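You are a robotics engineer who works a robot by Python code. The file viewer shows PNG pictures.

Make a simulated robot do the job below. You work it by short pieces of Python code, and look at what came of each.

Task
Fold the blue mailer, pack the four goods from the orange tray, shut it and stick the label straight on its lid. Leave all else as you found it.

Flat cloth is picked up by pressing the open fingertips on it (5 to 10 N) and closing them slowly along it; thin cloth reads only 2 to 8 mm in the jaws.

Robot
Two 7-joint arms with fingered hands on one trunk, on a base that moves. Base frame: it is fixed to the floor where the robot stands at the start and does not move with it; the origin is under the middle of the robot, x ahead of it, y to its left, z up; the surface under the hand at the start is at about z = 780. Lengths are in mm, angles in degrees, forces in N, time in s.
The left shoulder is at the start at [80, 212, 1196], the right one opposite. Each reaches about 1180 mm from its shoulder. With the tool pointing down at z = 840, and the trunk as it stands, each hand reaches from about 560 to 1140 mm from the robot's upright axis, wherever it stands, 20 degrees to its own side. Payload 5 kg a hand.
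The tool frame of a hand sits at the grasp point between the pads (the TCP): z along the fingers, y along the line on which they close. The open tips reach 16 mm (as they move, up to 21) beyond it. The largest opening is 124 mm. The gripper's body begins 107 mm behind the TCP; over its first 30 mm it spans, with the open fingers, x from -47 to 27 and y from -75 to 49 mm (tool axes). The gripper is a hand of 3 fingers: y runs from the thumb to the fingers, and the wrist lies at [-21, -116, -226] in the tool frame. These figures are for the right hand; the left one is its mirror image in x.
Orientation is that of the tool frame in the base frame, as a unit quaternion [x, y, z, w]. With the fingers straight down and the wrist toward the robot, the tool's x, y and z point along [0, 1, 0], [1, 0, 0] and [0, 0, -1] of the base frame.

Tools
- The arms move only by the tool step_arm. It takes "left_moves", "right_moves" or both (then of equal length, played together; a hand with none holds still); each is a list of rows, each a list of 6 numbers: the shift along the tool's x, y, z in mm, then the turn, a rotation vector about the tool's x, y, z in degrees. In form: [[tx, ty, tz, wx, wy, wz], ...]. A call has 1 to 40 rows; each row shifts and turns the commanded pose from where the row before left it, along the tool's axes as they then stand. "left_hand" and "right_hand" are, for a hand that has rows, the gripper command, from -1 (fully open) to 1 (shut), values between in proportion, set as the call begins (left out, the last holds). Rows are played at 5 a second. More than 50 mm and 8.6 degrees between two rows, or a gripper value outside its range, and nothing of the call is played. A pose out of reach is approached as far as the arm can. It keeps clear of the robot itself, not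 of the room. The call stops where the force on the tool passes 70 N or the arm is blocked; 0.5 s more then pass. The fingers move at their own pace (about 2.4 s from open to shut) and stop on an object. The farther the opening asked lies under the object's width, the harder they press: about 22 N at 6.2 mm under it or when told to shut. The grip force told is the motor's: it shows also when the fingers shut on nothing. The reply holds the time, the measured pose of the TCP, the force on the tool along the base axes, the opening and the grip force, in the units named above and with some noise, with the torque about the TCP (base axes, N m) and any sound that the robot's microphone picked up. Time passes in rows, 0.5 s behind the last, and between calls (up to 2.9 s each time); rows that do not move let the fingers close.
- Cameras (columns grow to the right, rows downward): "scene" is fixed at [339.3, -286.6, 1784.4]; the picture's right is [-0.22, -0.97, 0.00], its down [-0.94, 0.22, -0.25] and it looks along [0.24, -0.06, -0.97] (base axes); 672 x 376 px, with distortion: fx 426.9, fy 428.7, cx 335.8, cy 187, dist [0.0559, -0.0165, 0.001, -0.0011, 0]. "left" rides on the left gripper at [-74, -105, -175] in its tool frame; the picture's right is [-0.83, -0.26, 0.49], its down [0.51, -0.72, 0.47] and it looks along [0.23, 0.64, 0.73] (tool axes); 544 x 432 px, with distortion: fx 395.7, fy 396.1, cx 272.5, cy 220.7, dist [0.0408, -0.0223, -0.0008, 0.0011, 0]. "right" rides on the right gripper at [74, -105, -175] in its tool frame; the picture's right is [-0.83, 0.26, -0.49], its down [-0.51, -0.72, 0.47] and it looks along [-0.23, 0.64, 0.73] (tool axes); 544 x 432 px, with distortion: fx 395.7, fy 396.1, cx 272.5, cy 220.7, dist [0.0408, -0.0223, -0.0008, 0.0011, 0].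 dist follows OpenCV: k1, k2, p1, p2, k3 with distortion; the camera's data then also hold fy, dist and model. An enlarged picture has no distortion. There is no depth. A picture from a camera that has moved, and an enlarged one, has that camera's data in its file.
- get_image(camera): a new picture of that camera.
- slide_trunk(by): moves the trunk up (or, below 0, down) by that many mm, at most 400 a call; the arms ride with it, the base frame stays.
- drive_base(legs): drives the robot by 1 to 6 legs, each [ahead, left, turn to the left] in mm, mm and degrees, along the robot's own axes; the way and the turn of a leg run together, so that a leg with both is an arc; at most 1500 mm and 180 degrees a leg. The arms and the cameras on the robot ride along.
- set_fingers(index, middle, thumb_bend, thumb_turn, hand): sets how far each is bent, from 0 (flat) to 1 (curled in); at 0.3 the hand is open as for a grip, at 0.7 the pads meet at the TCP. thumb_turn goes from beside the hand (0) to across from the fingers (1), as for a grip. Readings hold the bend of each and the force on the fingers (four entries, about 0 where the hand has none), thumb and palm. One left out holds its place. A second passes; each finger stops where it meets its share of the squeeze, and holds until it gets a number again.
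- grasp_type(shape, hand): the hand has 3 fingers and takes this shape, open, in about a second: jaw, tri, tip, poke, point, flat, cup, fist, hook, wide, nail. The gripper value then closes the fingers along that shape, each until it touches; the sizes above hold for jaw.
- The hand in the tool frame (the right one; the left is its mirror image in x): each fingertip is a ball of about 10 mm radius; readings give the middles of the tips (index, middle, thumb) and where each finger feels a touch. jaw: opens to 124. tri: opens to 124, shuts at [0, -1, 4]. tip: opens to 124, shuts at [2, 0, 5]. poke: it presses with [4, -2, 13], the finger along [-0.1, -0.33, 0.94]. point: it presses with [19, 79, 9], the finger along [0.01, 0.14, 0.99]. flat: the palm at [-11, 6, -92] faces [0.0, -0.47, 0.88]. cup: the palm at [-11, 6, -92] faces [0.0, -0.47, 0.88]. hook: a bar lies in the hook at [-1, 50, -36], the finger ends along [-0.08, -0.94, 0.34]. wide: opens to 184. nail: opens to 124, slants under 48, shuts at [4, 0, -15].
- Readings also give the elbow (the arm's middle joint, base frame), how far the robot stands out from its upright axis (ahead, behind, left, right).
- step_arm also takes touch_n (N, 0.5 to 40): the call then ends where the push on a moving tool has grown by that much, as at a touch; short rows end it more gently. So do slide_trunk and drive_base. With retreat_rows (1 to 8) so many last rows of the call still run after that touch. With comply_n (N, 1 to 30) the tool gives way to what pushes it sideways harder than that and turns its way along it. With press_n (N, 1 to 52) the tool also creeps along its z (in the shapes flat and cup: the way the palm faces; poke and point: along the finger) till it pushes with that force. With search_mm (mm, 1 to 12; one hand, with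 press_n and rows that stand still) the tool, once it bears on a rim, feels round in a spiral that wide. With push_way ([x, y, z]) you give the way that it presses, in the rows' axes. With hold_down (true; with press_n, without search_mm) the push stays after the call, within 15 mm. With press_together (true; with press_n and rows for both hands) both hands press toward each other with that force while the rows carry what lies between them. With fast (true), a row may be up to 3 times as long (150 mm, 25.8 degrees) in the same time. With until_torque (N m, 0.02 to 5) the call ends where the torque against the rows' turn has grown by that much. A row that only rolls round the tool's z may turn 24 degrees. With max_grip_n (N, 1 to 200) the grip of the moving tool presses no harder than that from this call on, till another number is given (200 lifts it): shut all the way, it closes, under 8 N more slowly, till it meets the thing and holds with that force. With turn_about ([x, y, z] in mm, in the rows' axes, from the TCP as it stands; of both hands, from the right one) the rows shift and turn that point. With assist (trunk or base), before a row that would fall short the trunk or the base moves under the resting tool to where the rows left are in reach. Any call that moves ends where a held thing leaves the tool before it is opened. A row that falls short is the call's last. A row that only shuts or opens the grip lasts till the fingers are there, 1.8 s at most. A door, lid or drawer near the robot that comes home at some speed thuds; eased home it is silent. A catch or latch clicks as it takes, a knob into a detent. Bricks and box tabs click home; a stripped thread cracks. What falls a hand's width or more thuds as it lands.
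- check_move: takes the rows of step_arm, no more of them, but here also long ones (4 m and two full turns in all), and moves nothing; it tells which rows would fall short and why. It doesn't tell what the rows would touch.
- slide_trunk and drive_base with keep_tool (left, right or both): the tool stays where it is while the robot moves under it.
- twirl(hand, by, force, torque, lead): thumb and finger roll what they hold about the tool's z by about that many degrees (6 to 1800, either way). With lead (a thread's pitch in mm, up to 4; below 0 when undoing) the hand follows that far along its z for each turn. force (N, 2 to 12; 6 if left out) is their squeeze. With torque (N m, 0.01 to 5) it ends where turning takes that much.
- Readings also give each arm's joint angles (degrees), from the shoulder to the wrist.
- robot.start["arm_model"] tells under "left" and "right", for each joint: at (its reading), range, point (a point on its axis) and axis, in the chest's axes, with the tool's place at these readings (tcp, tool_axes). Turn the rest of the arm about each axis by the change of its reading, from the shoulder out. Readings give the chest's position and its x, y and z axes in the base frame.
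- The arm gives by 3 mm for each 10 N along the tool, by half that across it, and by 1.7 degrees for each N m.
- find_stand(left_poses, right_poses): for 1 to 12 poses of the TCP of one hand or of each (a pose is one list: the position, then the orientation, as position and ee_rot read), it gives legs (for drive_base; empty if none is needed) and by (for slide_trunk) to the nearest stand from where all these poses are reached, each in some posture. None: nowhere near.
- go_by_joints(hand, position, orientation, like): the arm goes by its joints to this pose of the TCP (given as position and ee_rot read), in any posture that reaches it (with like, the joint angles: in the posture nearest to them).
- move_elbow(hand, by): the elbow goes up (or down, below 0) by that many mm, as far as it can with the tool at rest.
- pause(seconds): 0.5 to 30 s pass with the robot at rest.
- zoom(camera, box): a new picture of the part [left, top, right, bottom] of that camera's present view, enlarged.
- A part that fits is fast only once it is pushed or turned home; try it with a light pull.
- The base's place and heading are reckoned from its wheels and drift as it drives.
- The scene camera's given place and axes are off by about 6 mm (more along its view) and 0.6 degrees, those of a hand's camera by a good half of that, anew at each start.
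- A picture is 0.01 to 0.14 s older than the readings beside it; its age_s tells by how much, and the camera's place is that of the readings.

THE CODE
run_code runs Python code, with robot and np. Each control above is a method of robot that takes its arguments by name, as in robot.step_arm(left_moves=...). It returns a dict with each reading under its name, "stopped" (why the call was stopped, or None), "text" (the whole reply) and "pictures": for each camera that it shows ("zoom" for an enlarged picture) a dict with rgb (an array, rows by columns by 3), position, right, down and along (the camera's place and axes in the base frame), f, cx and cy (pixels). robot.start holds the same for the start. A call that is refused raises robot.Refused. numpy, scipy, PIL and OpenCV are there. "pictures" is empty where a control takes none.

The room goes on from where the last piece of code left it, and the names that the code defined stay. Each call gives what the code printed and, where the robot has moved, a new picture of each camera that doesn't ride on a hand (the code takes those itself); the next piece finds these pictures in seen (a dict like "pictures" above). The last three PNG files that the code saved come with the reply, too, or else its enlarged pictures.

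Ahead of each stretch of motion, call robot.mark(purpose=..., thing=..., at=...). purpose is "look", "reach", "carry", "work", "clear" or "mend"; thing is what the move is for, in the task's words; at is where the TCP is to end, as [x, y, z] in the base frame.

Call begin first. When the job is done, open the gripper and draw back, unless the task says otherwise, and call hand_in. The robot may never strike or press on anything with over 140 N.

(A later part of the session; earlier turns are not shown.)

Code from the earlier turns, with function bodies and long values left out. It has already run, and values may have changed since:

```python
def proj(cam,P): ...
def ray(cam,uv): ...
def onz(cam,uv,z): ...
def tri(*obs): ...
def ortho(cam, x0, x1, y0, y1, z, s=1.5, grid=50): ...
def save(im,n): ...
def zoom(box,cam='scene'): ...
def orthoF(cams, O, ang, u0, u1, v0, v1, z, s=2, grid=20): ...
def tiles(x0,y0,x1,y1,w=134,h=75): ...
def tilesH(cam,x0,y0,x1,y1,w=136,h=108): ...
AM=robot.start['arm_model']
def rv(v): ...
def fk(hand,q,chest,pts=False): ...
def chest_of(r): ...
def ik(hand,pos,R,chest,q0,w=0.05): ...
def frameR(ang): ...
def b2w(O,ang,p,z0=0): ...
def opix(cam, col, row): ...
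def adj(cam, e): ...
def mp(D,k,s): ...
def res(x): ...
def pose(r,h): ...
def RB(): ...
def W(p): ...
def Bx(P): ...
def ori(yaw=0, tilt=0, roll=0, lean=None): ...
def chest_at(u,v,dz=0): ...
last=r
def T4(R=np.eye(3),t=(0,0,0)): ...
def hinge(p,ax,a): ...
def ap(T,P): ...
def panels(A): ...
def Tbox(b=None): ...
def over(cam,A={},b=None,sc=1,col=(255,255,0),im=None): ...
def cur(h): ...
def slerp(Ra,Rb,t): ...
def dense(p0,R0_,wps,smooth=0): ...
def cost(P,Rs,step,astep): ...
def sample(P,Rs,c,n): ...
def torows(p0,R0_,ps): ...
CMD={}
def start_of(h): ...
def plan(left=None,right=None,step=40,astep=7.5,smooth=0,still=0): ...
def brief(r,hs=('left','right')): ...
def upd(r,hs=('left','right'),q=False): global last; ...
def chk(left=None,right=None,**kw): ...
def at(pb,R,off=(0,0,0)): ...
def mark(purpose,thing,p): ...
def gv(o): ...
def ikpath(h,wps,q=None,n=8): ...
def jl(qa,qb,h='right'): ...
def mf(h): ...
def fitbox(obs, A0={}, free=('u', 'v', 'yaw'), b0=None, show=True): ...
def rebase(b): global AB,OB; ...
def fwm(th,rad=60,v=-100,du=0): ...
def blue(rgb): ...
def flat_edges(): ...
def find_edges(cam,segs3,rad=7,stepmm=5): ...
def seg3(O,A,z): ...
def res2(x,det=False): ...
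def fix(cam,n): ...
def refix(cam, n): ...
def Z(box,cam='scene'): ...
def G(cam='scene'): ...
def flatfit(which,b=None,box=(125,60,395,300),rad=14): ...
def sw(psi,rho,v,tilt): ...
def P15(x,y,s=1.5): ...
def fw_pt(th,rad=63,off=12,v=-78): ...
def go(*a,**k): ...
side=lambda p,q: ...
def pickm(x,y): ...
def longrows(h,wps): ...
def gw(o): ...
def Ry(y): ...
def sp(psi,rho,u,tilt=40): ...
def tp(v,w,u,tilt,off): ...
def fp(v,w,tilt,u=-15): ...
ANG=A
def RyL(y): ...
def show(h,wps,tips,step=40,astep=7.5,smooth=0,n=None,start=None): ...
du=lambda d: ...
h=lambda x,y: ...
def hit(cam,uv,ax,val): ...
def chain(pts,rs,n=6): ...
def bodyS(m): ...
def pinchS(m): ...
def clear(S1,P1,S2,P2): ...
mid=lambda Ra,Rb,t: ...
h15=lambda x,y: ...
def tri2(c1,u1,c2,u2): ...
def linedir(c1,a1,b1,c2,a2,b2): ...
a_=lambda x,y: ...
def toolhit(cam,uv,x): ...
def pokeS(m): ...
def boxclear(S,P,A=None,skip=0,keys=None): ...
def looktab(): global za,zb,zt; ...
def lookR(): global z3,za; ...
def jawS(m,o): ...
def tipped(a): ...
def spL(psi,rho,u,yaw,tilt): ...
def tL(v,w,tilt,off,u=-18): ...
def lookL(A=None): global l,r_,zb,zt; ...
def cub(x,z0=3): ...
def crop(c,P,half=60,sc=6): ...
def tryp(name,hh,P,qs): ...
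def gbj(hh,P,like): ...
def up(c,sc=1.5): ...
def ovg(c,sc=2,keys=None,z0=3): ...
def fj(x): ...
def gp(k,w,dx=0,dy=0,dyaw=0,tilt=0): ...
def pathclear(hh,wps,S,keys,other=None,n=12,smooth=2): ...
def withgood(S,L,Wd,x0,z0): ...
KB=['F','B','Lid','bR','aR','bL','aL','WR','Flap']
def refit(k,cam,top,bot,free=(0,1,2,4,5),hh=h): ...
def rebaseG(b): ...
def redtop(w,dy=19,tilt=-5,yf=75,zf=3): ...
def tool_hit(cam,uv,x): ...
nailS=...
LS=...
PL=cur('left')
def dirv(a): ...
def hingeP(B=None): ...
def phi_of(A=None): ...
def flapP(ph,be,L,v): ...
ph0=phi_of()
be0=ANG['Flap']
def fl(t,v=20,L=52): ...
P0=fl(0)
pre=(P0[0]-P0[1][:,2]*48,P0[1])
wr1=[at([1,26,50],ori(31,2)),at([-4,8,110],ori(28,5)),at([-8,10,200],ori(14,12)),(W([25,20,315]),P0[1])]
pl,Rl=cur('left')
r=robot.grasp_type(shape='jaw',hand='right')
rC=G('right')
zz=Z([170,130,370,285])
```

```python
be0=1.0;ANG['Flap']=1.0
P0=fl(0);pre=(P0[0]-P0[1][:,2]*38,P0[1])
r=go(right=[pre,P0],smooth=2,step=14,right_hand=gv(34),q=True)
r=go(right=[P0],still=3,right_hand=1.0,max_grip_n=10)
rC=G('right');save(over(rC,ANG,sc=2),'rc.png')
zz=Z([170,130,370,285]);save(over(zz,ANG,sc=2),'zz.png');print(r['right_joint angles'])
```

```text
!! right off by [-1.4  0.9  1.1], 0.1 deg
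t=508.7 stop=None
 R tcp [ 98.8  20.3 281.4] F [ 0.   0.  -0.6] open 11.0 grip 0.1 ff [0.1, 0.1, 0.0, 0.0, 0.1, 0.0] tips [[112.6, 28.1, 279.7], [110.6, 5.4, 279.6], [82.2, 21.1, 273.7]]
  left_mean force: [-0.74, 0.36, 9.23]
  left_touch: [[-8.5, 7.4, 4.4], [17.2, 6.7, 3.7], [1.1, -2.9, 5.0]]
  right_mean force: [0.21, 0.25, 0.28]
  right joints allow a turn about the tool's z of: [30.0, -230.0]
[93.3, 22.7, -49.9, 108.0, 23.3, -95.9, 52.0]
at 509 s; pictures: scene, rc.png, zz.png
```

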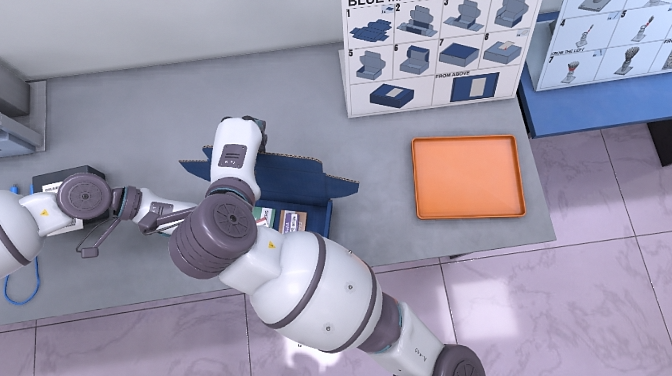

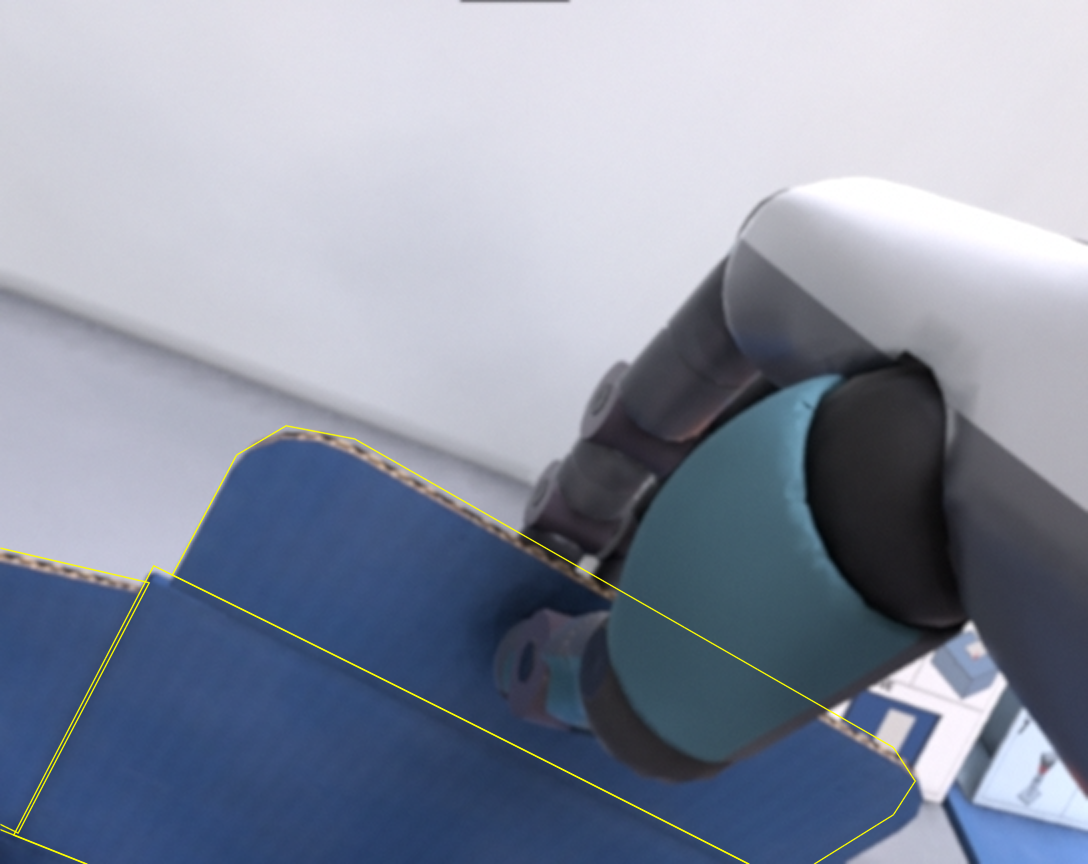

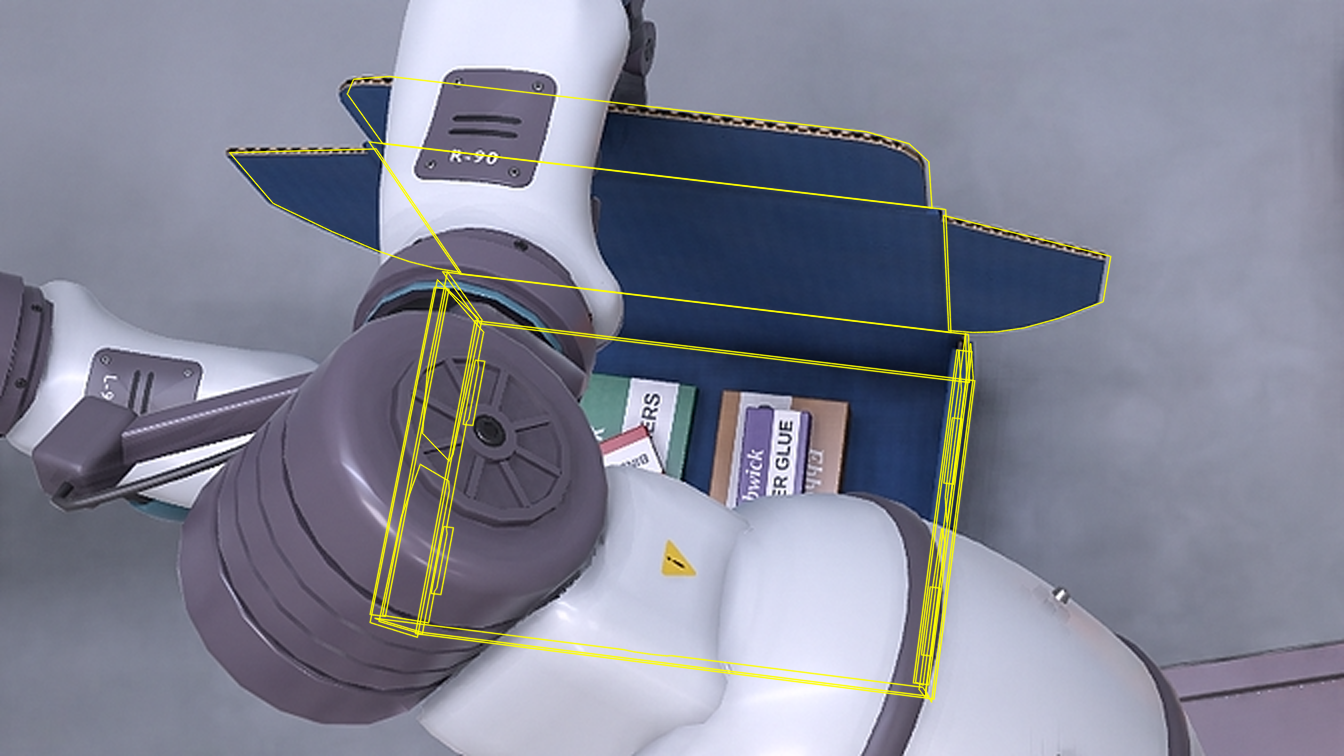

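```python
r=robot.step_arm(right_moves=[[0]*6]*2,right_hand=1.0);upd(r,('right',));print(r['right_fingertips'])
rC=G('right');save(over(rC,ANG,sc=2),'rc.png')
```

```text
t=509.9 stop=None
 R tcp [ 98.9  20.4 280.9] F [-0.1 -0.3 -0.2] open 1.6 grip 9.9 ff [3.8, 3.8, 0.1, 0.0, 7.7, 0.1] tips [[105.6, 28.4, 278.5], [105.8, 4.2, 277.9], [87.4, 20.3, 274.8]]
  left_mean force: [0.63, -0.39, 9.65]
  left_touch: [[-10.3, 7.0, 3.9], [17.1, 6.7, 4.0], [0.9, -4.2, 4.4]]
  right_mean force: [-0.23, -0.1, -0.12]
  right_touch: [[8.5, -1.1, 2.0], [-16.6, -1.0, 1.6], [0.3, -6.4, 5.7]]
  right joints allow a turn about the tool's z of: [30.0, -230.0]
[[8.1, 5.7, 4.1], [-16.1, 5.8, 4.8], [-0.1, -12.8, 2.8]]
at 510 s; pictures: scene, rc.png
```

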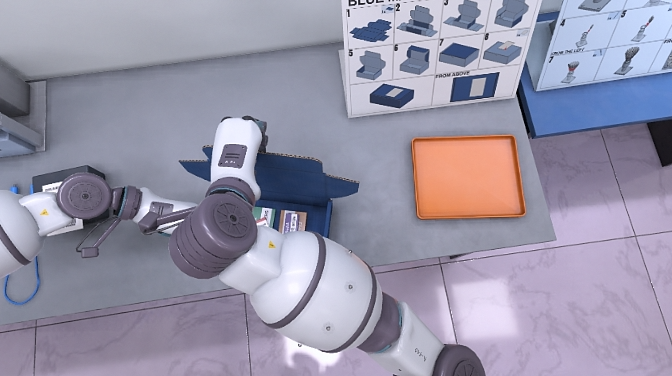

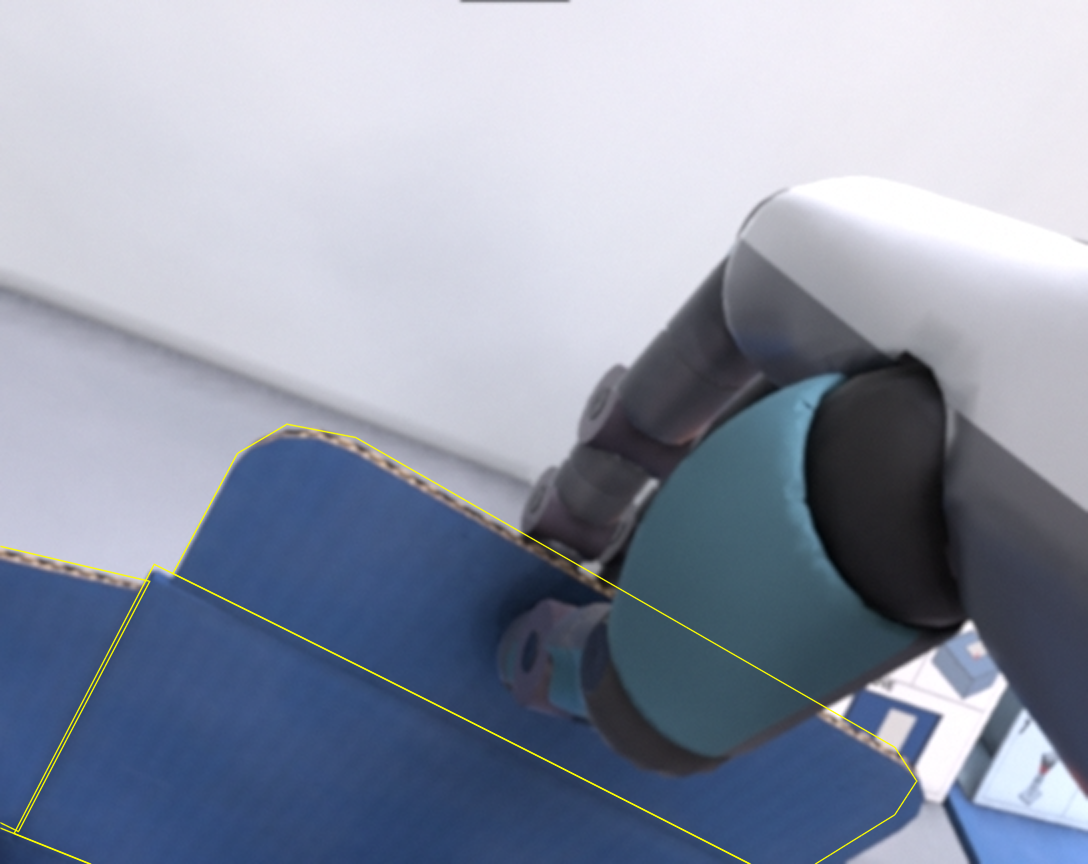

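```python
def flq(ph,be,lead,v=20,L=50.5): return at(flapP(ph,be,L,v),ori(0,90-ph+be+lead),(0,-3.3,3.7))
print(Bx(flq(95,1.5,19.5)[0]),Bx(start_of('right')[0]))
wr=[flq(93,6,24),flq(90.5,14,26),flq(92,28,22),flq(95.5,45,14)]
mark('work','blue mailer: crease the lid flap',flq(104,110,-18)[0])
r=go(right=wr,smooth=2,step=7,astep=4.5);print(r['right_fingertips'],r['right_ft_torque'],brief(r,('left',)))
A={**ANG,'Flap':45}
rC=G('right');save(over(rC,A,sc=2),'rc.png')
zz=Z([170,130,370,285]);save(over(zz,A,sc=2),'zz.png')
```

```text
[101.43  20.   281.31] [ 99.86  20.   282.54]
  !! right off by [-3.7  0.7  6.8], 0.4 deg
t=512.1 stop=None
 R tcp [ 60.7  20.7 276.9] F [-1.4 -0.6 12.9] open 1.7 grip 10.2 ff [8.1, 6.8, 0.0, 0.0, 12.1, 0.0] tips [[69.7, 28.8, 280.5], [69.7, 4.6, 279.9], [54.4, 20.2, 265.4]]
  left_touch: [[-10.9, 7.2, 4.4], [17.4, 7.0, 4.2], [1.3, -3.5, 4.4]]
  right_touch: [[9.4, 10.0, -9.7], [-16.1, 1.9, 2.6], [0.6, -5.2, 6.9]]
  right joints allow a turn about the tool's z of: [110.0, -310.0]
[[8.0, 8.2, 5.3], [-16.2, 7.7, 5.5], [-0.5, -13.0, 1.8]] [0.03, 0.13, -0.01] t=512.1 stop=None
 L tcp [-19.6 123.8  69. ] F [ 3.6 -1.2  8. ] open 3.1 grip 21.8 ff [14.8, 10.0, 0.0, 0.1, 24.2, 0.1] tips [[-29.0, 109.6, 68.3], [-3.2, 108.7, 67.8], [-17.8, 133.2, 62.6]]
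  left_touch: [[-10.9, 7.2, 4.4], [17.4, 7.0, 4.2], [1.3, -3.5, 4.4]]
  right_touch: [[9.4, 10.0, -9.7], [-16.1, 1.9, 2.6], [0.6, -5.2, 6.9]]
  right joints allow a turn about the tool's z of: [110.0, -310.0]
at 512 s; pictures: scene, rc.png, zz.png
```

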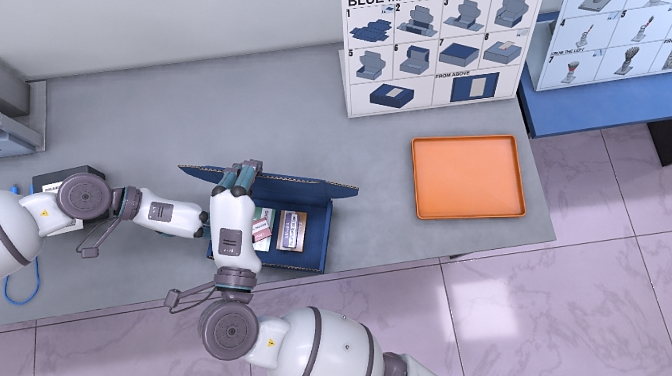

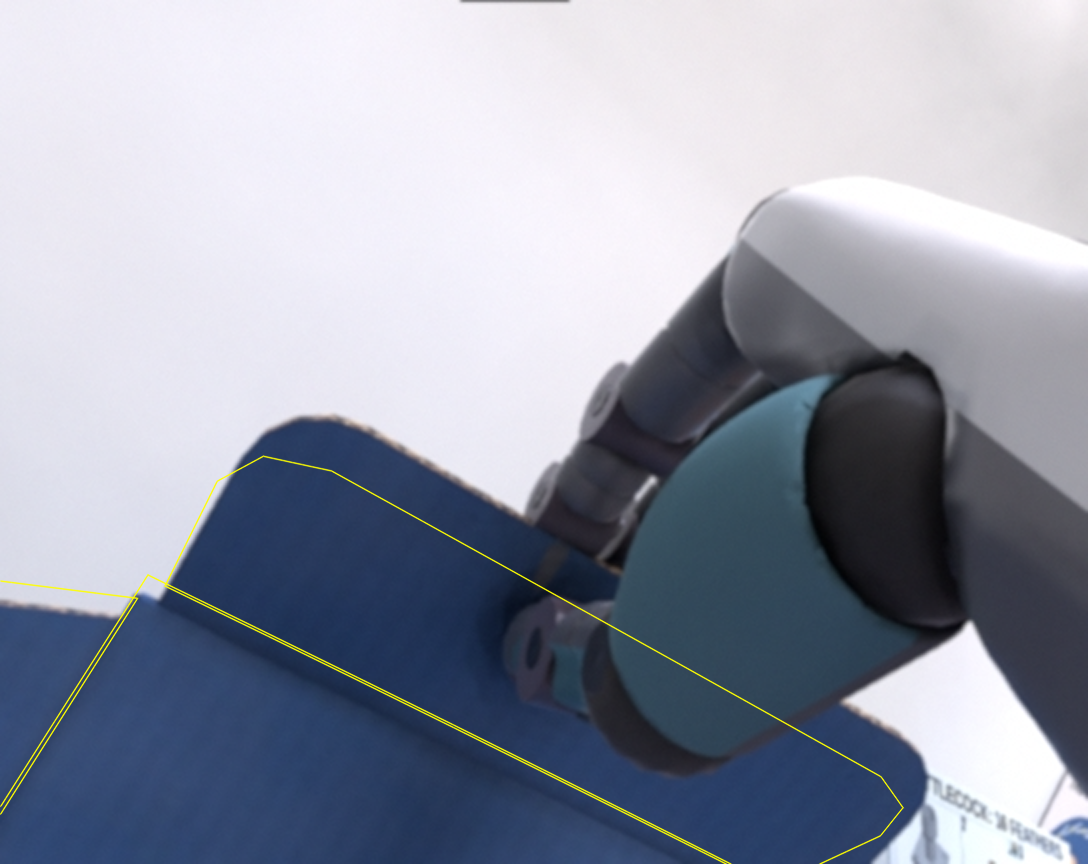

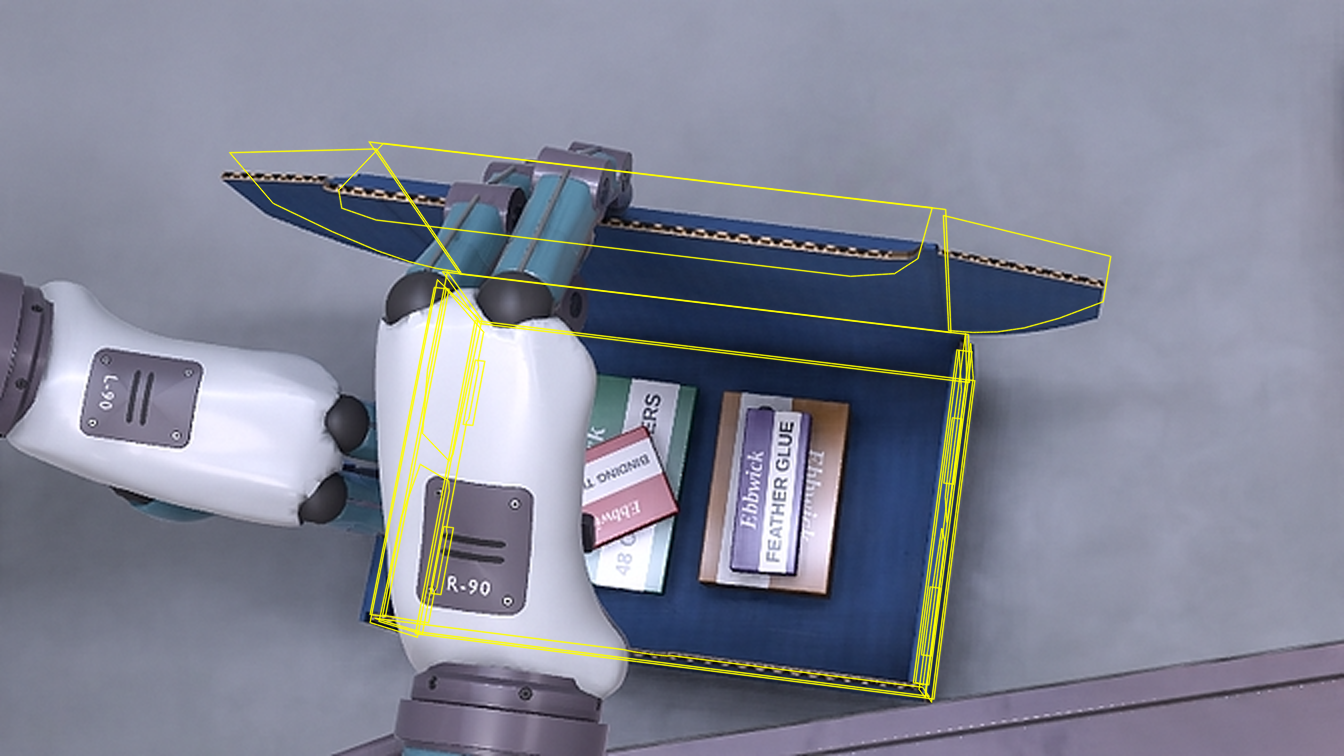

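```python
wr=[flq(96.5,58,3),flq(99,75,-3)]
r=go(right=wr,smooth=2,step=5,astep=4.5);print(r['right_fingertips'],r['right_ft_torque'],brief(r,('left',)))
A={**ANG,'Flap':75,'Lid':ANG['Lid']-3.6}
rC=G('right');save(over(rC,A,sc=2),'rc.png')
zz=Z([170,130,370,285]);save(over(zz,A,sc=2),'zz.png')
```

```text
!! right off by [-2.   1.   3.3], 0.6 deg
t=513.7 stop=None
 R tcp [ 56.7  21.  253.6] F [-1.  -1.3  6.4] open 2.4 grip 9.8 ff [4.2, 7.6, 0.0, 0.1, 6.5, 0.0] tips [[62.9, 29.3, 256.3], [64.1, 5.1, 257.8], [53.2, 21.4, 242.7]]
  left_touch: [[-7.2, 6.0, 3.7], [16.9, 7.0, 3.7], [0.7, -4.2, 5.1]]
  right_touch: [[8.7, -0.4, 3.3], [-16.6, -0.3, 4.1], [0.3, -2.6, 3.9]]
  right joints allow a turn about the tool's z of: [140.0, -320.0]
[[8.3, 5.1, 4.4], [-15.9, 7.0, 4.8], [0.4, -11.4, 1.7]] [-0.08, -0.03, 0.06] t=513.7 stop=None
 L tcp [-19.8 123.9  68.9] F [2.  0.1 8.6] open 3.2 grip 21.5 ff [14.4, 10.1, 0.1, 0.0, 24.4, 0.0] tips [[-29.3, 109.3, 67.1], [-2.7, 108.6, 67.1], [-18.0, 133.3, 62.5]]
  left_touch: [[-7.2, 6.0, 3.7], [16.9, 7.0, 3.7], [0.7, -4.2, 5.1]]
  right_touch: [[8.7, -0.4, 3.3], [-16.6, -0.3, 4.1], [0.3, -2.6, 3.9]]
  right joints allow a turn about the tool's z of: [140.0, -320.0]
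at 514 s; pictures: scene, rc.png, zz.png
```

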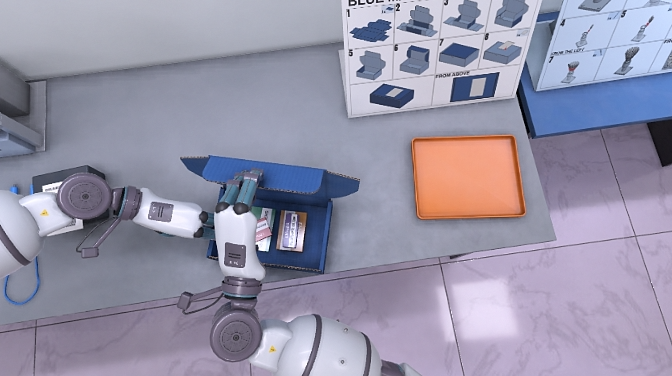

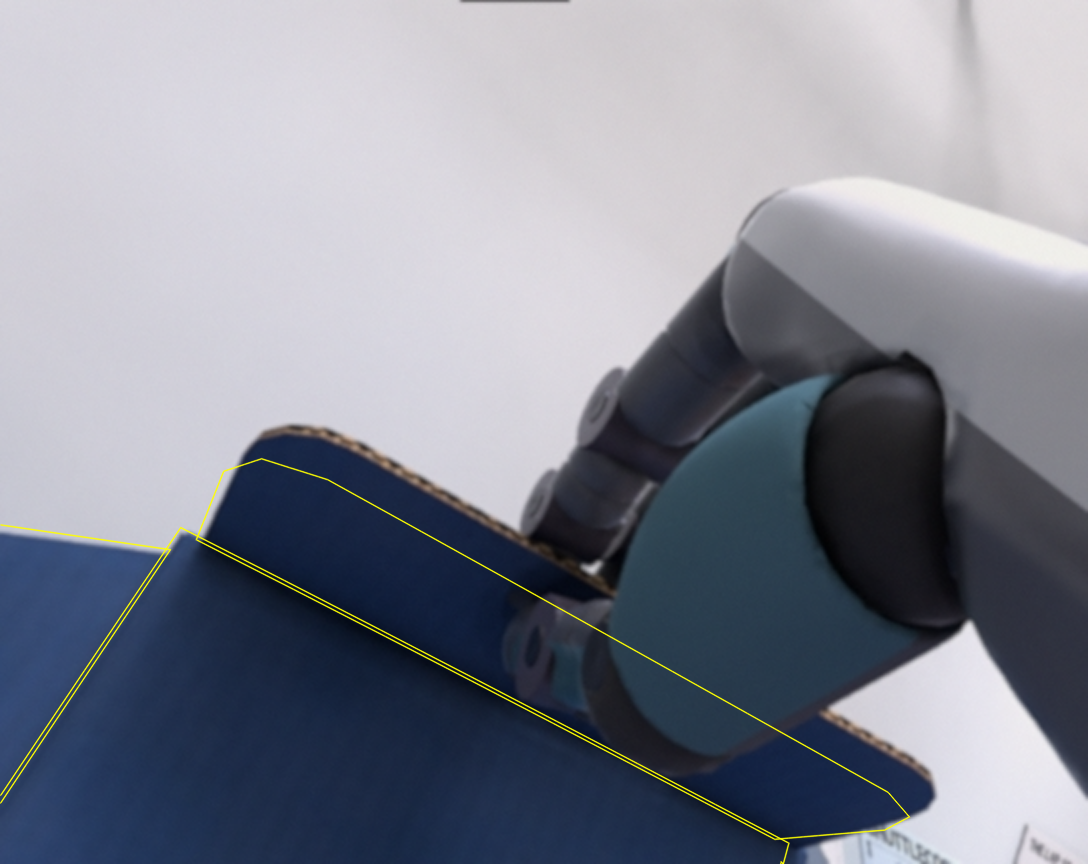

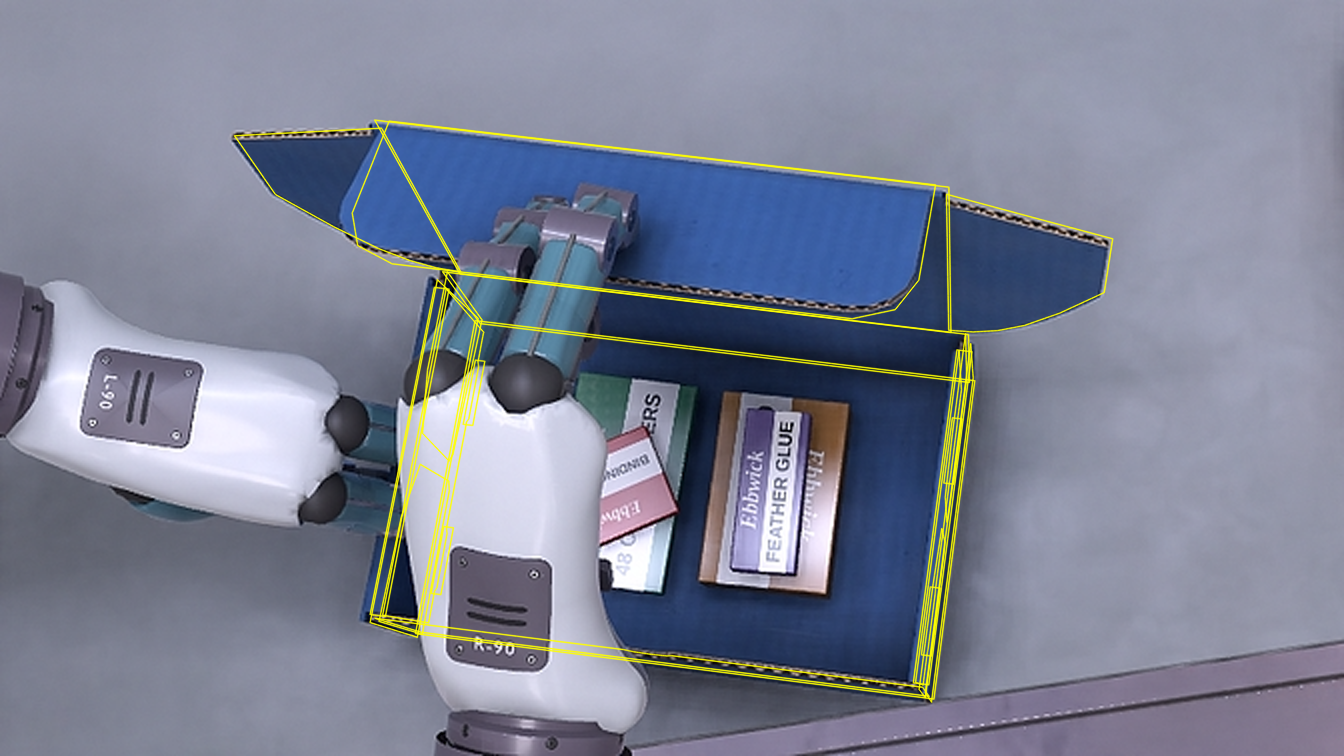

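```python
wr=[flq(101.5,95,-11),flq(104,114,-20)]
r=go(right=wr,smooth=2,step=6,astep=4.5);print(r['right_fingertips'],r['right_ft_torque'])
A={**ANG,'Flap':110,'Lid':ANG['Lid']-8.6}
rC=G('right');save(over(rC,A,sc=2),'rc.png')
wr=[flq(94,101,-18),flq(83,87,-15),flq(72,73,-12)]
r=go(right=wr,smooth=2,step=10,astep=4.5);print(r['right_fingertips'],r['right_ft_torque'],brief(r,('left',)))
A={**ANG,'Flap':73,'Lid':ANG['Lid']+23.4}
zz=Z([170,130,370,285]);save(over(zz,A,sc=2),'zz.png')
```

```text
t=515.5 stop=None
 R tcp [ 65.8  21.1 218.8] F [-0.7 -0.6  4.6] open 0.5 grip 9.9 ff [3.0, 8.3, 0.0, 0.1, 6.4, 0.1] tips [[70.7, 29.0, 223.9], [71.8, 5.2, 225.0], [66.8, 20.5, 204.8]]
  left_touch: [[-7.7, 7.5, 4.5], [17.2, 7.1, 4.8], [0.2, -3.9, 6.0]]
  right_touch: [[8.3, 0.3, 4.4], [-16.2, -0.2, 6.1], [0.2, -4.2, 0.8]]
  right joints allow a turn about the tool's z of: [160.0, -300.0]
[[7.9, 5.9, 4.0], [-15.9, 7.0, 4.8], [-0.5, -13.6, 3.2]] [-0.11, 0.0, 0.04]
t=517.7 stop=None
 R tcp [-15.2  20.6 221.9] F [-0.3  1.4  2. ] open 0.6 grip 9.7 ff [1.8, 7.1, 0.0, 0.1, 7.4, 0.1] tips [[-10.1, 28.5, 227.0], [-9.2, 4.7, 228.0], [-14.5, 20.0, 208.0]]
  left_touch: [[-8.7, 6.5, 4.1], [16.9, 6.8, 4.4], [1.1, -3.8, 5.2]]
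  right_touch: [[7.5, -0.6, 5.3], [-16.6, -0.4, 5.6], [-0.4, -3.9, 1.9]]
  right joints allow a turn about the tool's z of: [170.0, -290.0]
[[7.9, 5.9, 4.0], [-15.9, 7.0, 4.8], [-0.5, -13.6, 3.2]] [-0.11, 0.02, 0.06] t=517.7 stop=None
 L tcp [-19.8 123.9  68.9] F [ 1.1 -0.2  8.7] open 3.2 grip 22.7 ff [14.6, 10.2, 0.0, 0.1, 24.5, 0.0] tips [[-29.3, 109.3, 67.0], [-2.7, 108.6, 67.0], [-18.0, 133.3, 62.4]]
  left_touch: [[-8.7, 6.5, 4.1], [16.9, 6.8, 4.4], [1.1, -3.8, 5.2]]
  right_touch: [[7.5, -0.6, 5.3], [-16.6, -0.4, 5.6], [-0.4, -3.9, 1.9]]
  right joints allow a turn about the tool's z of: [170.0, -290.0]
at 518 s; pictures: scene, rc.png, zz.png
```

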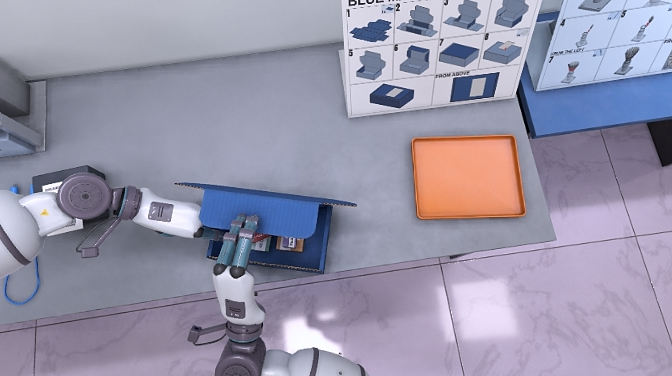

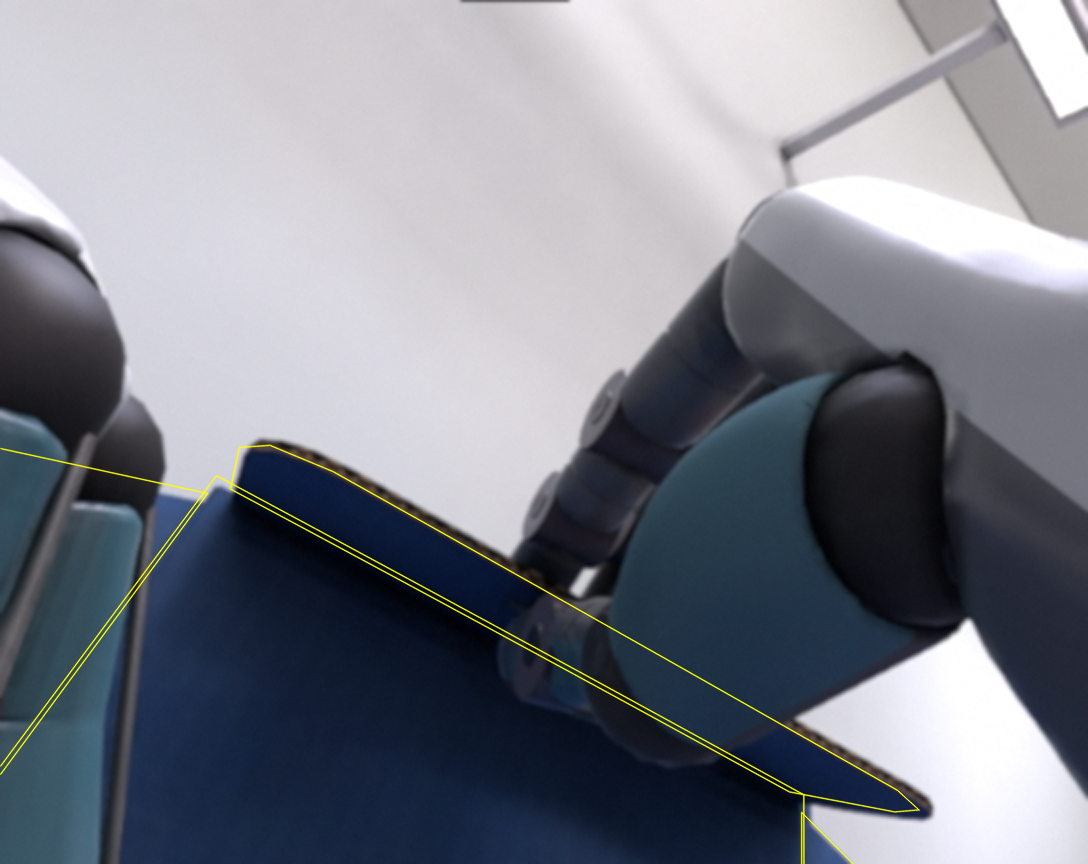

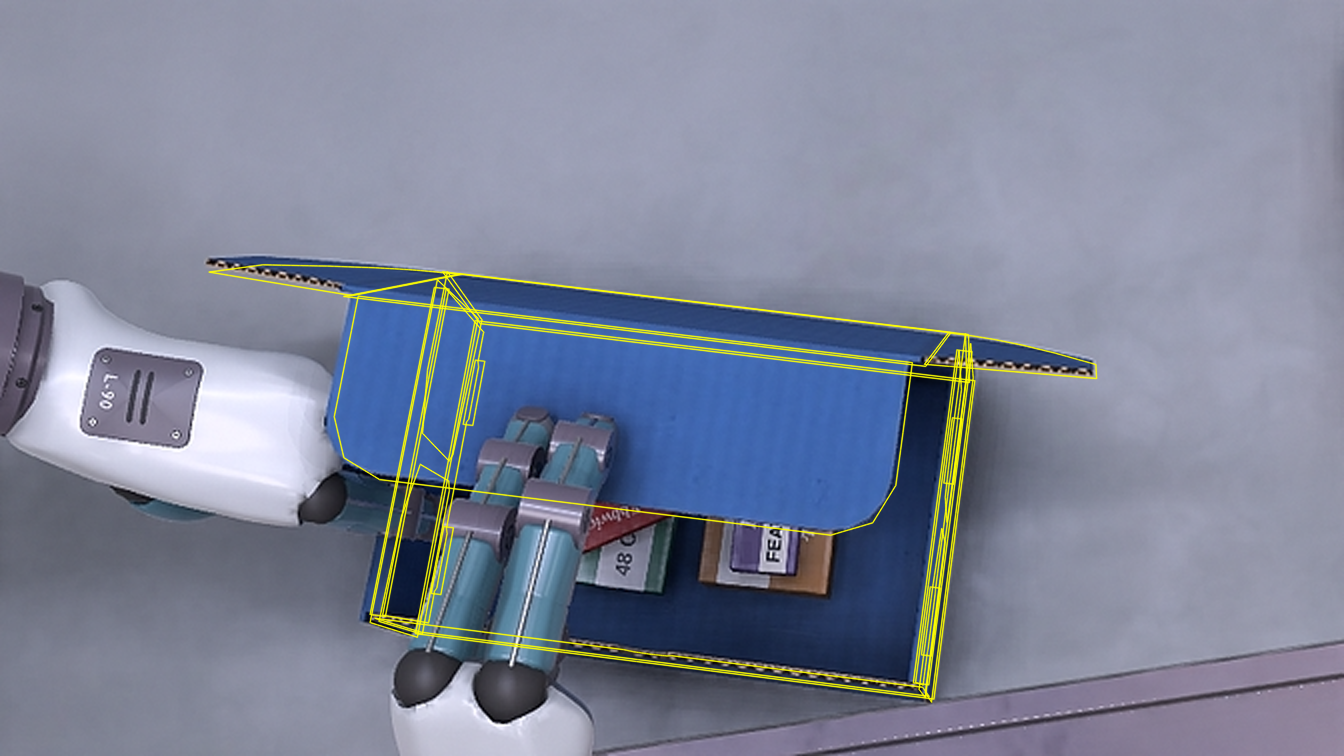

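```python
def wingpose(sg,ph,al,psi=0,e=50,s=108,d=44,lead=0,off=(0,-2,4),back=0,H=None):
    H=hingeP() if H is None else H
    es=dirv(ph);en=dirv(ph+90);et=np.array([0,-sg,0.])
    def fr(a): a=np.radians(a);return -et*np.cos(a)-en*np.sin(a),en*np.cos(a)-et*np.sin(a)
    ed,_=fr(al);ed2,nw=fr(al+lead);er=np.radians(e)
    z=-ed2*np.cos(er)-es*np.sin(er);R=RB()@np.column_stack([np.cross(nw,z),nw,z])@rv([-psi,0,0])
    p,R=at(H+[0,sg*112,0]+s*es+d*ed,R,off);return (p-R[:,2]*back,R)
def Aof(ph,be,al): return {**ANG,'Lid':180-ANG['B']-ph,'Flap':be,'WL':al,'WR':al}
thS=lambda m: np.array(chain([(8*m,10,4),(8*m,28,-14),(8*m,45,-44),(9*m,32,-100)],[10,12,13,14])+chain([(-16*m,10,4),(-16*m,28,-14),(-16*m,45,-44),(-16*m,32,-100)],[10,12,13,14])+chain([(0,-12,2),(0,-32,-20),(0,-40,-62),(0,-45,-110)],[10,13,20,22])+bodyS(m))
seq=[(85,0,10),(85,15,10),(85,35,5),(85,60,-5),(85,80,-15),(85,97,-22),(70,97,-22),(55,97,-22),(42,97,-22)]
ch=chest_of(last);qR=np.array(last['right_joint angles']);qL=np.array(last['left_joint angles'])
for ph,al,psi in seq:
    PR,PLw=wingpose(-1,ph,al,psi),wingpose(1,ph,al,psi)
    qR,e1=ik('right',*PR,ch,qR);qL,e2=ik('left',*PLw,ch,qL)
    print(ph,al,Bx(PR[0]).round(0),'hands',clear(thS(1),PR,thS(-1),PLw)[0],boxclear(thS(1),PR,Aof(ph,60,al),keys=['Lid','Flap','F','aR']),qR.round(0),round(e1,1),qL.round(0),round(e2,1))
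print(AM['left']['range'])
```

```text
85 0 [  75. -159.  188.] hands 282.4 {'Lid': (29, 0), 'Flap': (46, 0), 'aR': (99, 18), 'F': (158, 41)} [ 84.  61. -57. 111.  53. -36.  70.] 0.2 [ 134.   58. -120.  115.   21.  -26.  125.] 0.1
85 15 [  63. -157.  187.] hands 283.6 {'Lid': (29, 0), 'Flap': (46, 0), 'aR': (98, 18), 'F': (146, 41)} [ 76.  58. -50. 119.  30. -50.  94.] 0.0 [ 130.   57. -116.  122.   15.  -47.  138.] 0.0
85 35 [  48. -151.  185.] hands 201.9 {'Lid': (28, 0), 'Flap': (43, 45), 'aR': (94, 18), 'F': (136, 41)} [ 74.  53. -48. 125.  19. -71. 110.] 0.0 [ 129.   52. -114.  126.   20.  -68.  149.] 0.0
85 60 [  35. -137.  184.] hands 137.0 {'Lid': (27, 0), 'Flap': (30, 46), 'aR': (85, 18), 'F': (133, 41)} [ 75.  45. -48. 126.  15. -93. 124.] 0.0 [ 127.   45. -109.  126.   31.  -86.  164.] 0.0
85 80 [  29. -123.  183.] hands 91.4 {'Flap': (22, 46), 'Lid': (26, 0), 'aR': (80, 18), 'F': (125, 18)} [  74.   38.  -46.  125.   14. -105.  135.] 0.0 [112.  42. -91. 124.  33. -99. 169.] 0.0
85 97 [  28. -110.  182.] hands 20.5 {'Flap': (15, 47), 'Lid': (25, 0), 'aR': (78, 18), 'F': (118, 23)} [  81.   37.  -54.  123.   17. -112.  154.] 0.1 [  95.   36.  -71.  122.   26. -112.  169.] 5.8
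70 97 [   2. -110.  165.] hands 20.5 {'Flap': (15, 47), 'Lid': (25, 0), 'aR': (59, 18), 'F': (87, 25)} [  75.   41.  -61.  130.   -1. -104.  162.] 0.0 [  83.   35.  -70.  127.    0. -112.  169.] 0.0
55 97 [ -18. -110.  141.] hands 20.5 {'Flap': (15, 47), 'Lid': (25, 0), 'aR': (34, 20), 'F': (56, 26)} [ 66.  42. -64. 130. -24. -96. 169.] 0.0 [  69.   35.  -68.  127.  -27. -104.  169.] 0.0
42 97 [ -30. -110.  116.] hands 20.5 {'aR': (10, 20), 'Flap': (15, 47), 'Lid': (25, 0), 'F': (26, 45)} [ 45.  35. -49. 125. -49. -79. 169.] 0.1 [ 51.  30. -57. 123. -51. -88. 169.] 0.1
[[-66.0, 170.0], [-23.0, 147.0], [-147.0, 147.0], [2.0, 144.0], [-164.0, 164.0], [-115.0, 115.0], [-172.0, 172.0]]
at 518 s; pictures: none, as the robot has not moved
```

```python
def mixR(Ra,Rb,t): return mid(Ra,Rb,t)
def approach(e,psi0=8,ph=85):
    preR=wingpose(-1,ph,0,psi0,e,back=70);preL=wingpose(1,ph,0,psi0,e,back=70)
    p0,R0=cur('right');pl,Rl=cur('left')
    wr=[(p0-R0[:,2]*6,R0),(W([-52,5,232]),R0),(W([-40,-115,258]),mixR(R0,preR[1],.5)),(W([35,-205,250]),mixR(R0,preR[1],.9)),preR]
    wl=[(pl+[0,0,4],Rl),(W([-20,124,112]),Rl),(W([-14,165,180]),mixR(Rl,preL[1],.4)),(W([30,205,246]),mixR(Rl,preL[1],.85)),preL]
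    return wl,wr
def longchk(wl,wr):
    rows={hh+'_moves':torows(*cur(hh),w) for hh,w in(('left',wl),('right',wr))}
    return robot.check_move(**rows)['text']
for e,ae,pe in((50,97,-22),(50,95,-28),(40,95,-28),(60,95,-28),(45,93,-32)):
    wl,wr=approach(e)
    sq=[(85,0,8),(85,20,8),(85,45,0),(85,70,-12),(82,ae,pe),(70,ae,pe),(55,ae,pe),(43,ae,pe)]
    wl+=[wingpose(1,*x,e) for x in sq];wr+=[wingpose(-1,*x,e) for x in sq]
    print(e,ae,pe,longchk(wl,wr)[:900]);print()
```

```text
50 97 -22 every row is in reach
left fingertips at the last pose, as now bent (base frame): [[537.0, -46.0, 902.0], [535.0, -47.0, 876.0], [519.0, -64.0, 895.0]]
right fingertips at the last pose, as now bent (base frame): [[454.0, -268.0, 906.0], [454.0, -268.0, 882.0], [453.0, -249.0, 900.0]]

50 95 -28 every row is in reach
left fingertips at the last pose, as now bent (base frame): [[538.0, -47.0, 903.0], [537.0, -47.0, 877.0], [519.0, -62.0, 895.0]]
right fingertips at the last pose, as now bent (base frame): [[454.0, -269.0, 907.0], [454.0, -269.0, 882.0], [451.0, -251.0, 900.0]]

40 95 -28 every row is in reach
left fingertips at the last pose, as now bent (base frame): [[537.0, -46.0, 904.0], [540.0, -48.0, 879.0], [519.0, -62.0, 894.0]]
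right fingertips at the last pose, as now bent (base frame): [[453.0, -269.0, 907.0], [457.0, -270.0, 884.0], [451.0, -251.0, 899.0]]

60 95 -28 every row is in reach
left fingertips at the last pose, as now bent (base frame): [[540.0, -47.0, 901.0], [534.0, -46.0, 876.0], [519.0, -62.0, 896.0]]
right fingertips at the last pose, as now bent (base frame): [[455.0, -270.0, 906.0], [452.0, -268.0, 882.0], [451.0, -251.0, 901.0]]

45 93 -32 every row is in reach
left fingertips at the last pose, as now bent (base frame): [[539.0, -46.0, 904.0], [540.0, -47.0, 878.0], [519.0, -60.0, 894.0]]
right fingertips at the last pose, as now bent (base frame): [[454.0, -270.0, 907.0], [456.0, -271.0, 883.0], [450.0, -252.0, 899.0]]
at 518 s; pictures: scene
```

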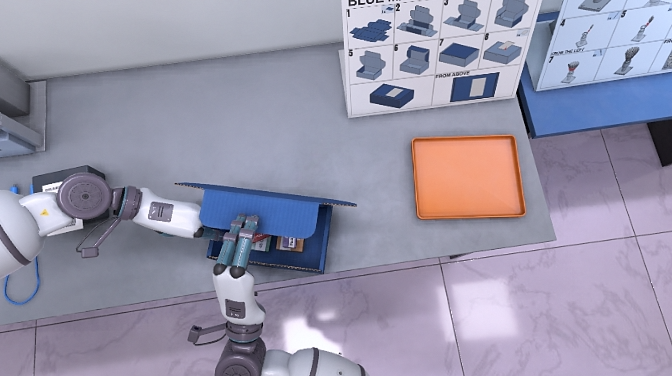

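```python
wl,wr=approach(50)
def minclear(hh,wps,S,As,keys):
    P,Rs=dense(*cur(hh),wps,2);c=cost(P,Rs,40,7.5);out=[]
    for p,R in sample(P,Rs,c,24):
        out.append(min((v[0],k) for A in As for k,v in boxclear(S,(p,R),A,keys=keys).items()))
    return out
As=[Aof(78,62,0),Aof(90,52,0),Aof(84,58,0)]
print(minclear('right',wr,jawS(1,45),As,['Lid','Flap','WR']));print(minclear('left',wl,jawS(-1,40),As,['Lid','Flap','WL']))
mark('clear','blue mailer: lid flap and left wall',wr[1][0])
pl,Rl=cur('left');p0,R0=cur('right')
r=go(left=[(pl,Rl)],right=[(p0,R0)],still=2,left_hand=0.6,right_hand=gv(45),max_grip_n=200)
zz=Z([170,130,370,285]);save(over(zz,Aof(84,58,0),sc=2),'zz.png')
```

```text
[(6, 'Flap'), (20, 'Flap'), (22, 'Flap'), (21, 'Flap'), (20, 'Flap'), (19, 'Flap'), (19, 'Flap'), (18, 'Flap'), (18, 'Flap'), (21, 'Flap'), (23, 'Flap'), (25, 'Flap'), (28, 'Flap'), (26, 'Flap'), (28, 'Flap'), (33, 'Flap'), (39, 'Flap'), (46, 'Flap'), (53, 'WR'), (52, 'WR'), (52, 'WR'), (53, 'WR'), (46, 'WR'), (38, 'WR')]
[(16, 'Flap'), (6, 'Flap'), (10, 'Flap'), (12, 'Flap'), (14, 'Flap'), (16, 'Flap'), (15, 'Flap'), (14, 'Flap'), (14, 'Flap'), (19, 'Flap'), (19, 'WL'), (15, 'WL'), (14, 'WL'), (13, 'WL'), (12, 'WL'), (15, 'WL'), (19, 'WL'), (26, 'WL'), (33, 'WL'), (40, 'WL'), (45, 'WL'), (43, 'WL'), (41, 'WL'), (38, 'WL')]
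  !! left off by [-2.1  1.9  2.7], 0.3 deg
t=519.6 stop=None
 L tcp [-21.9 125.8  71.5] F [ 0.5 -0.   0.6] open 35.8 grip 0.1 ff [0.0, 0.0, 0.0, 0.0, 0.0, 0.0] tips [[-29.4, 97.8, 76.8], [-6.0, 98.1, 76.2], [-22.4, 151.3, 58.1]]
 R tcp [-13.5  20.3 221.2] F [ 0.3 -0.3 -0.2] open 46.6 grip 0.2 ff [0.4, 0.6, 0.1, 0.0, 0.0, 0.0] tips [[-2.5, 29.1, 253.3], [-2.0, 5.5, 253.0], [-16.2, 20.1, 189.0]]
  left_mean force: [-0.42, -0.25, 0.1]
  right_mean force: [0.34, 0.28, 0.93]
  right_touch: [[9.3, 23.3, 3.8], [-14.8, 24.3, 4.4], None]
  left joints allow a turn about the tool's z of: [360.0, -50.0]
  right joints allow a turn about the tool's z of: [170.0, -290.0]
at 520 s; pictures: scene, zz.png
```

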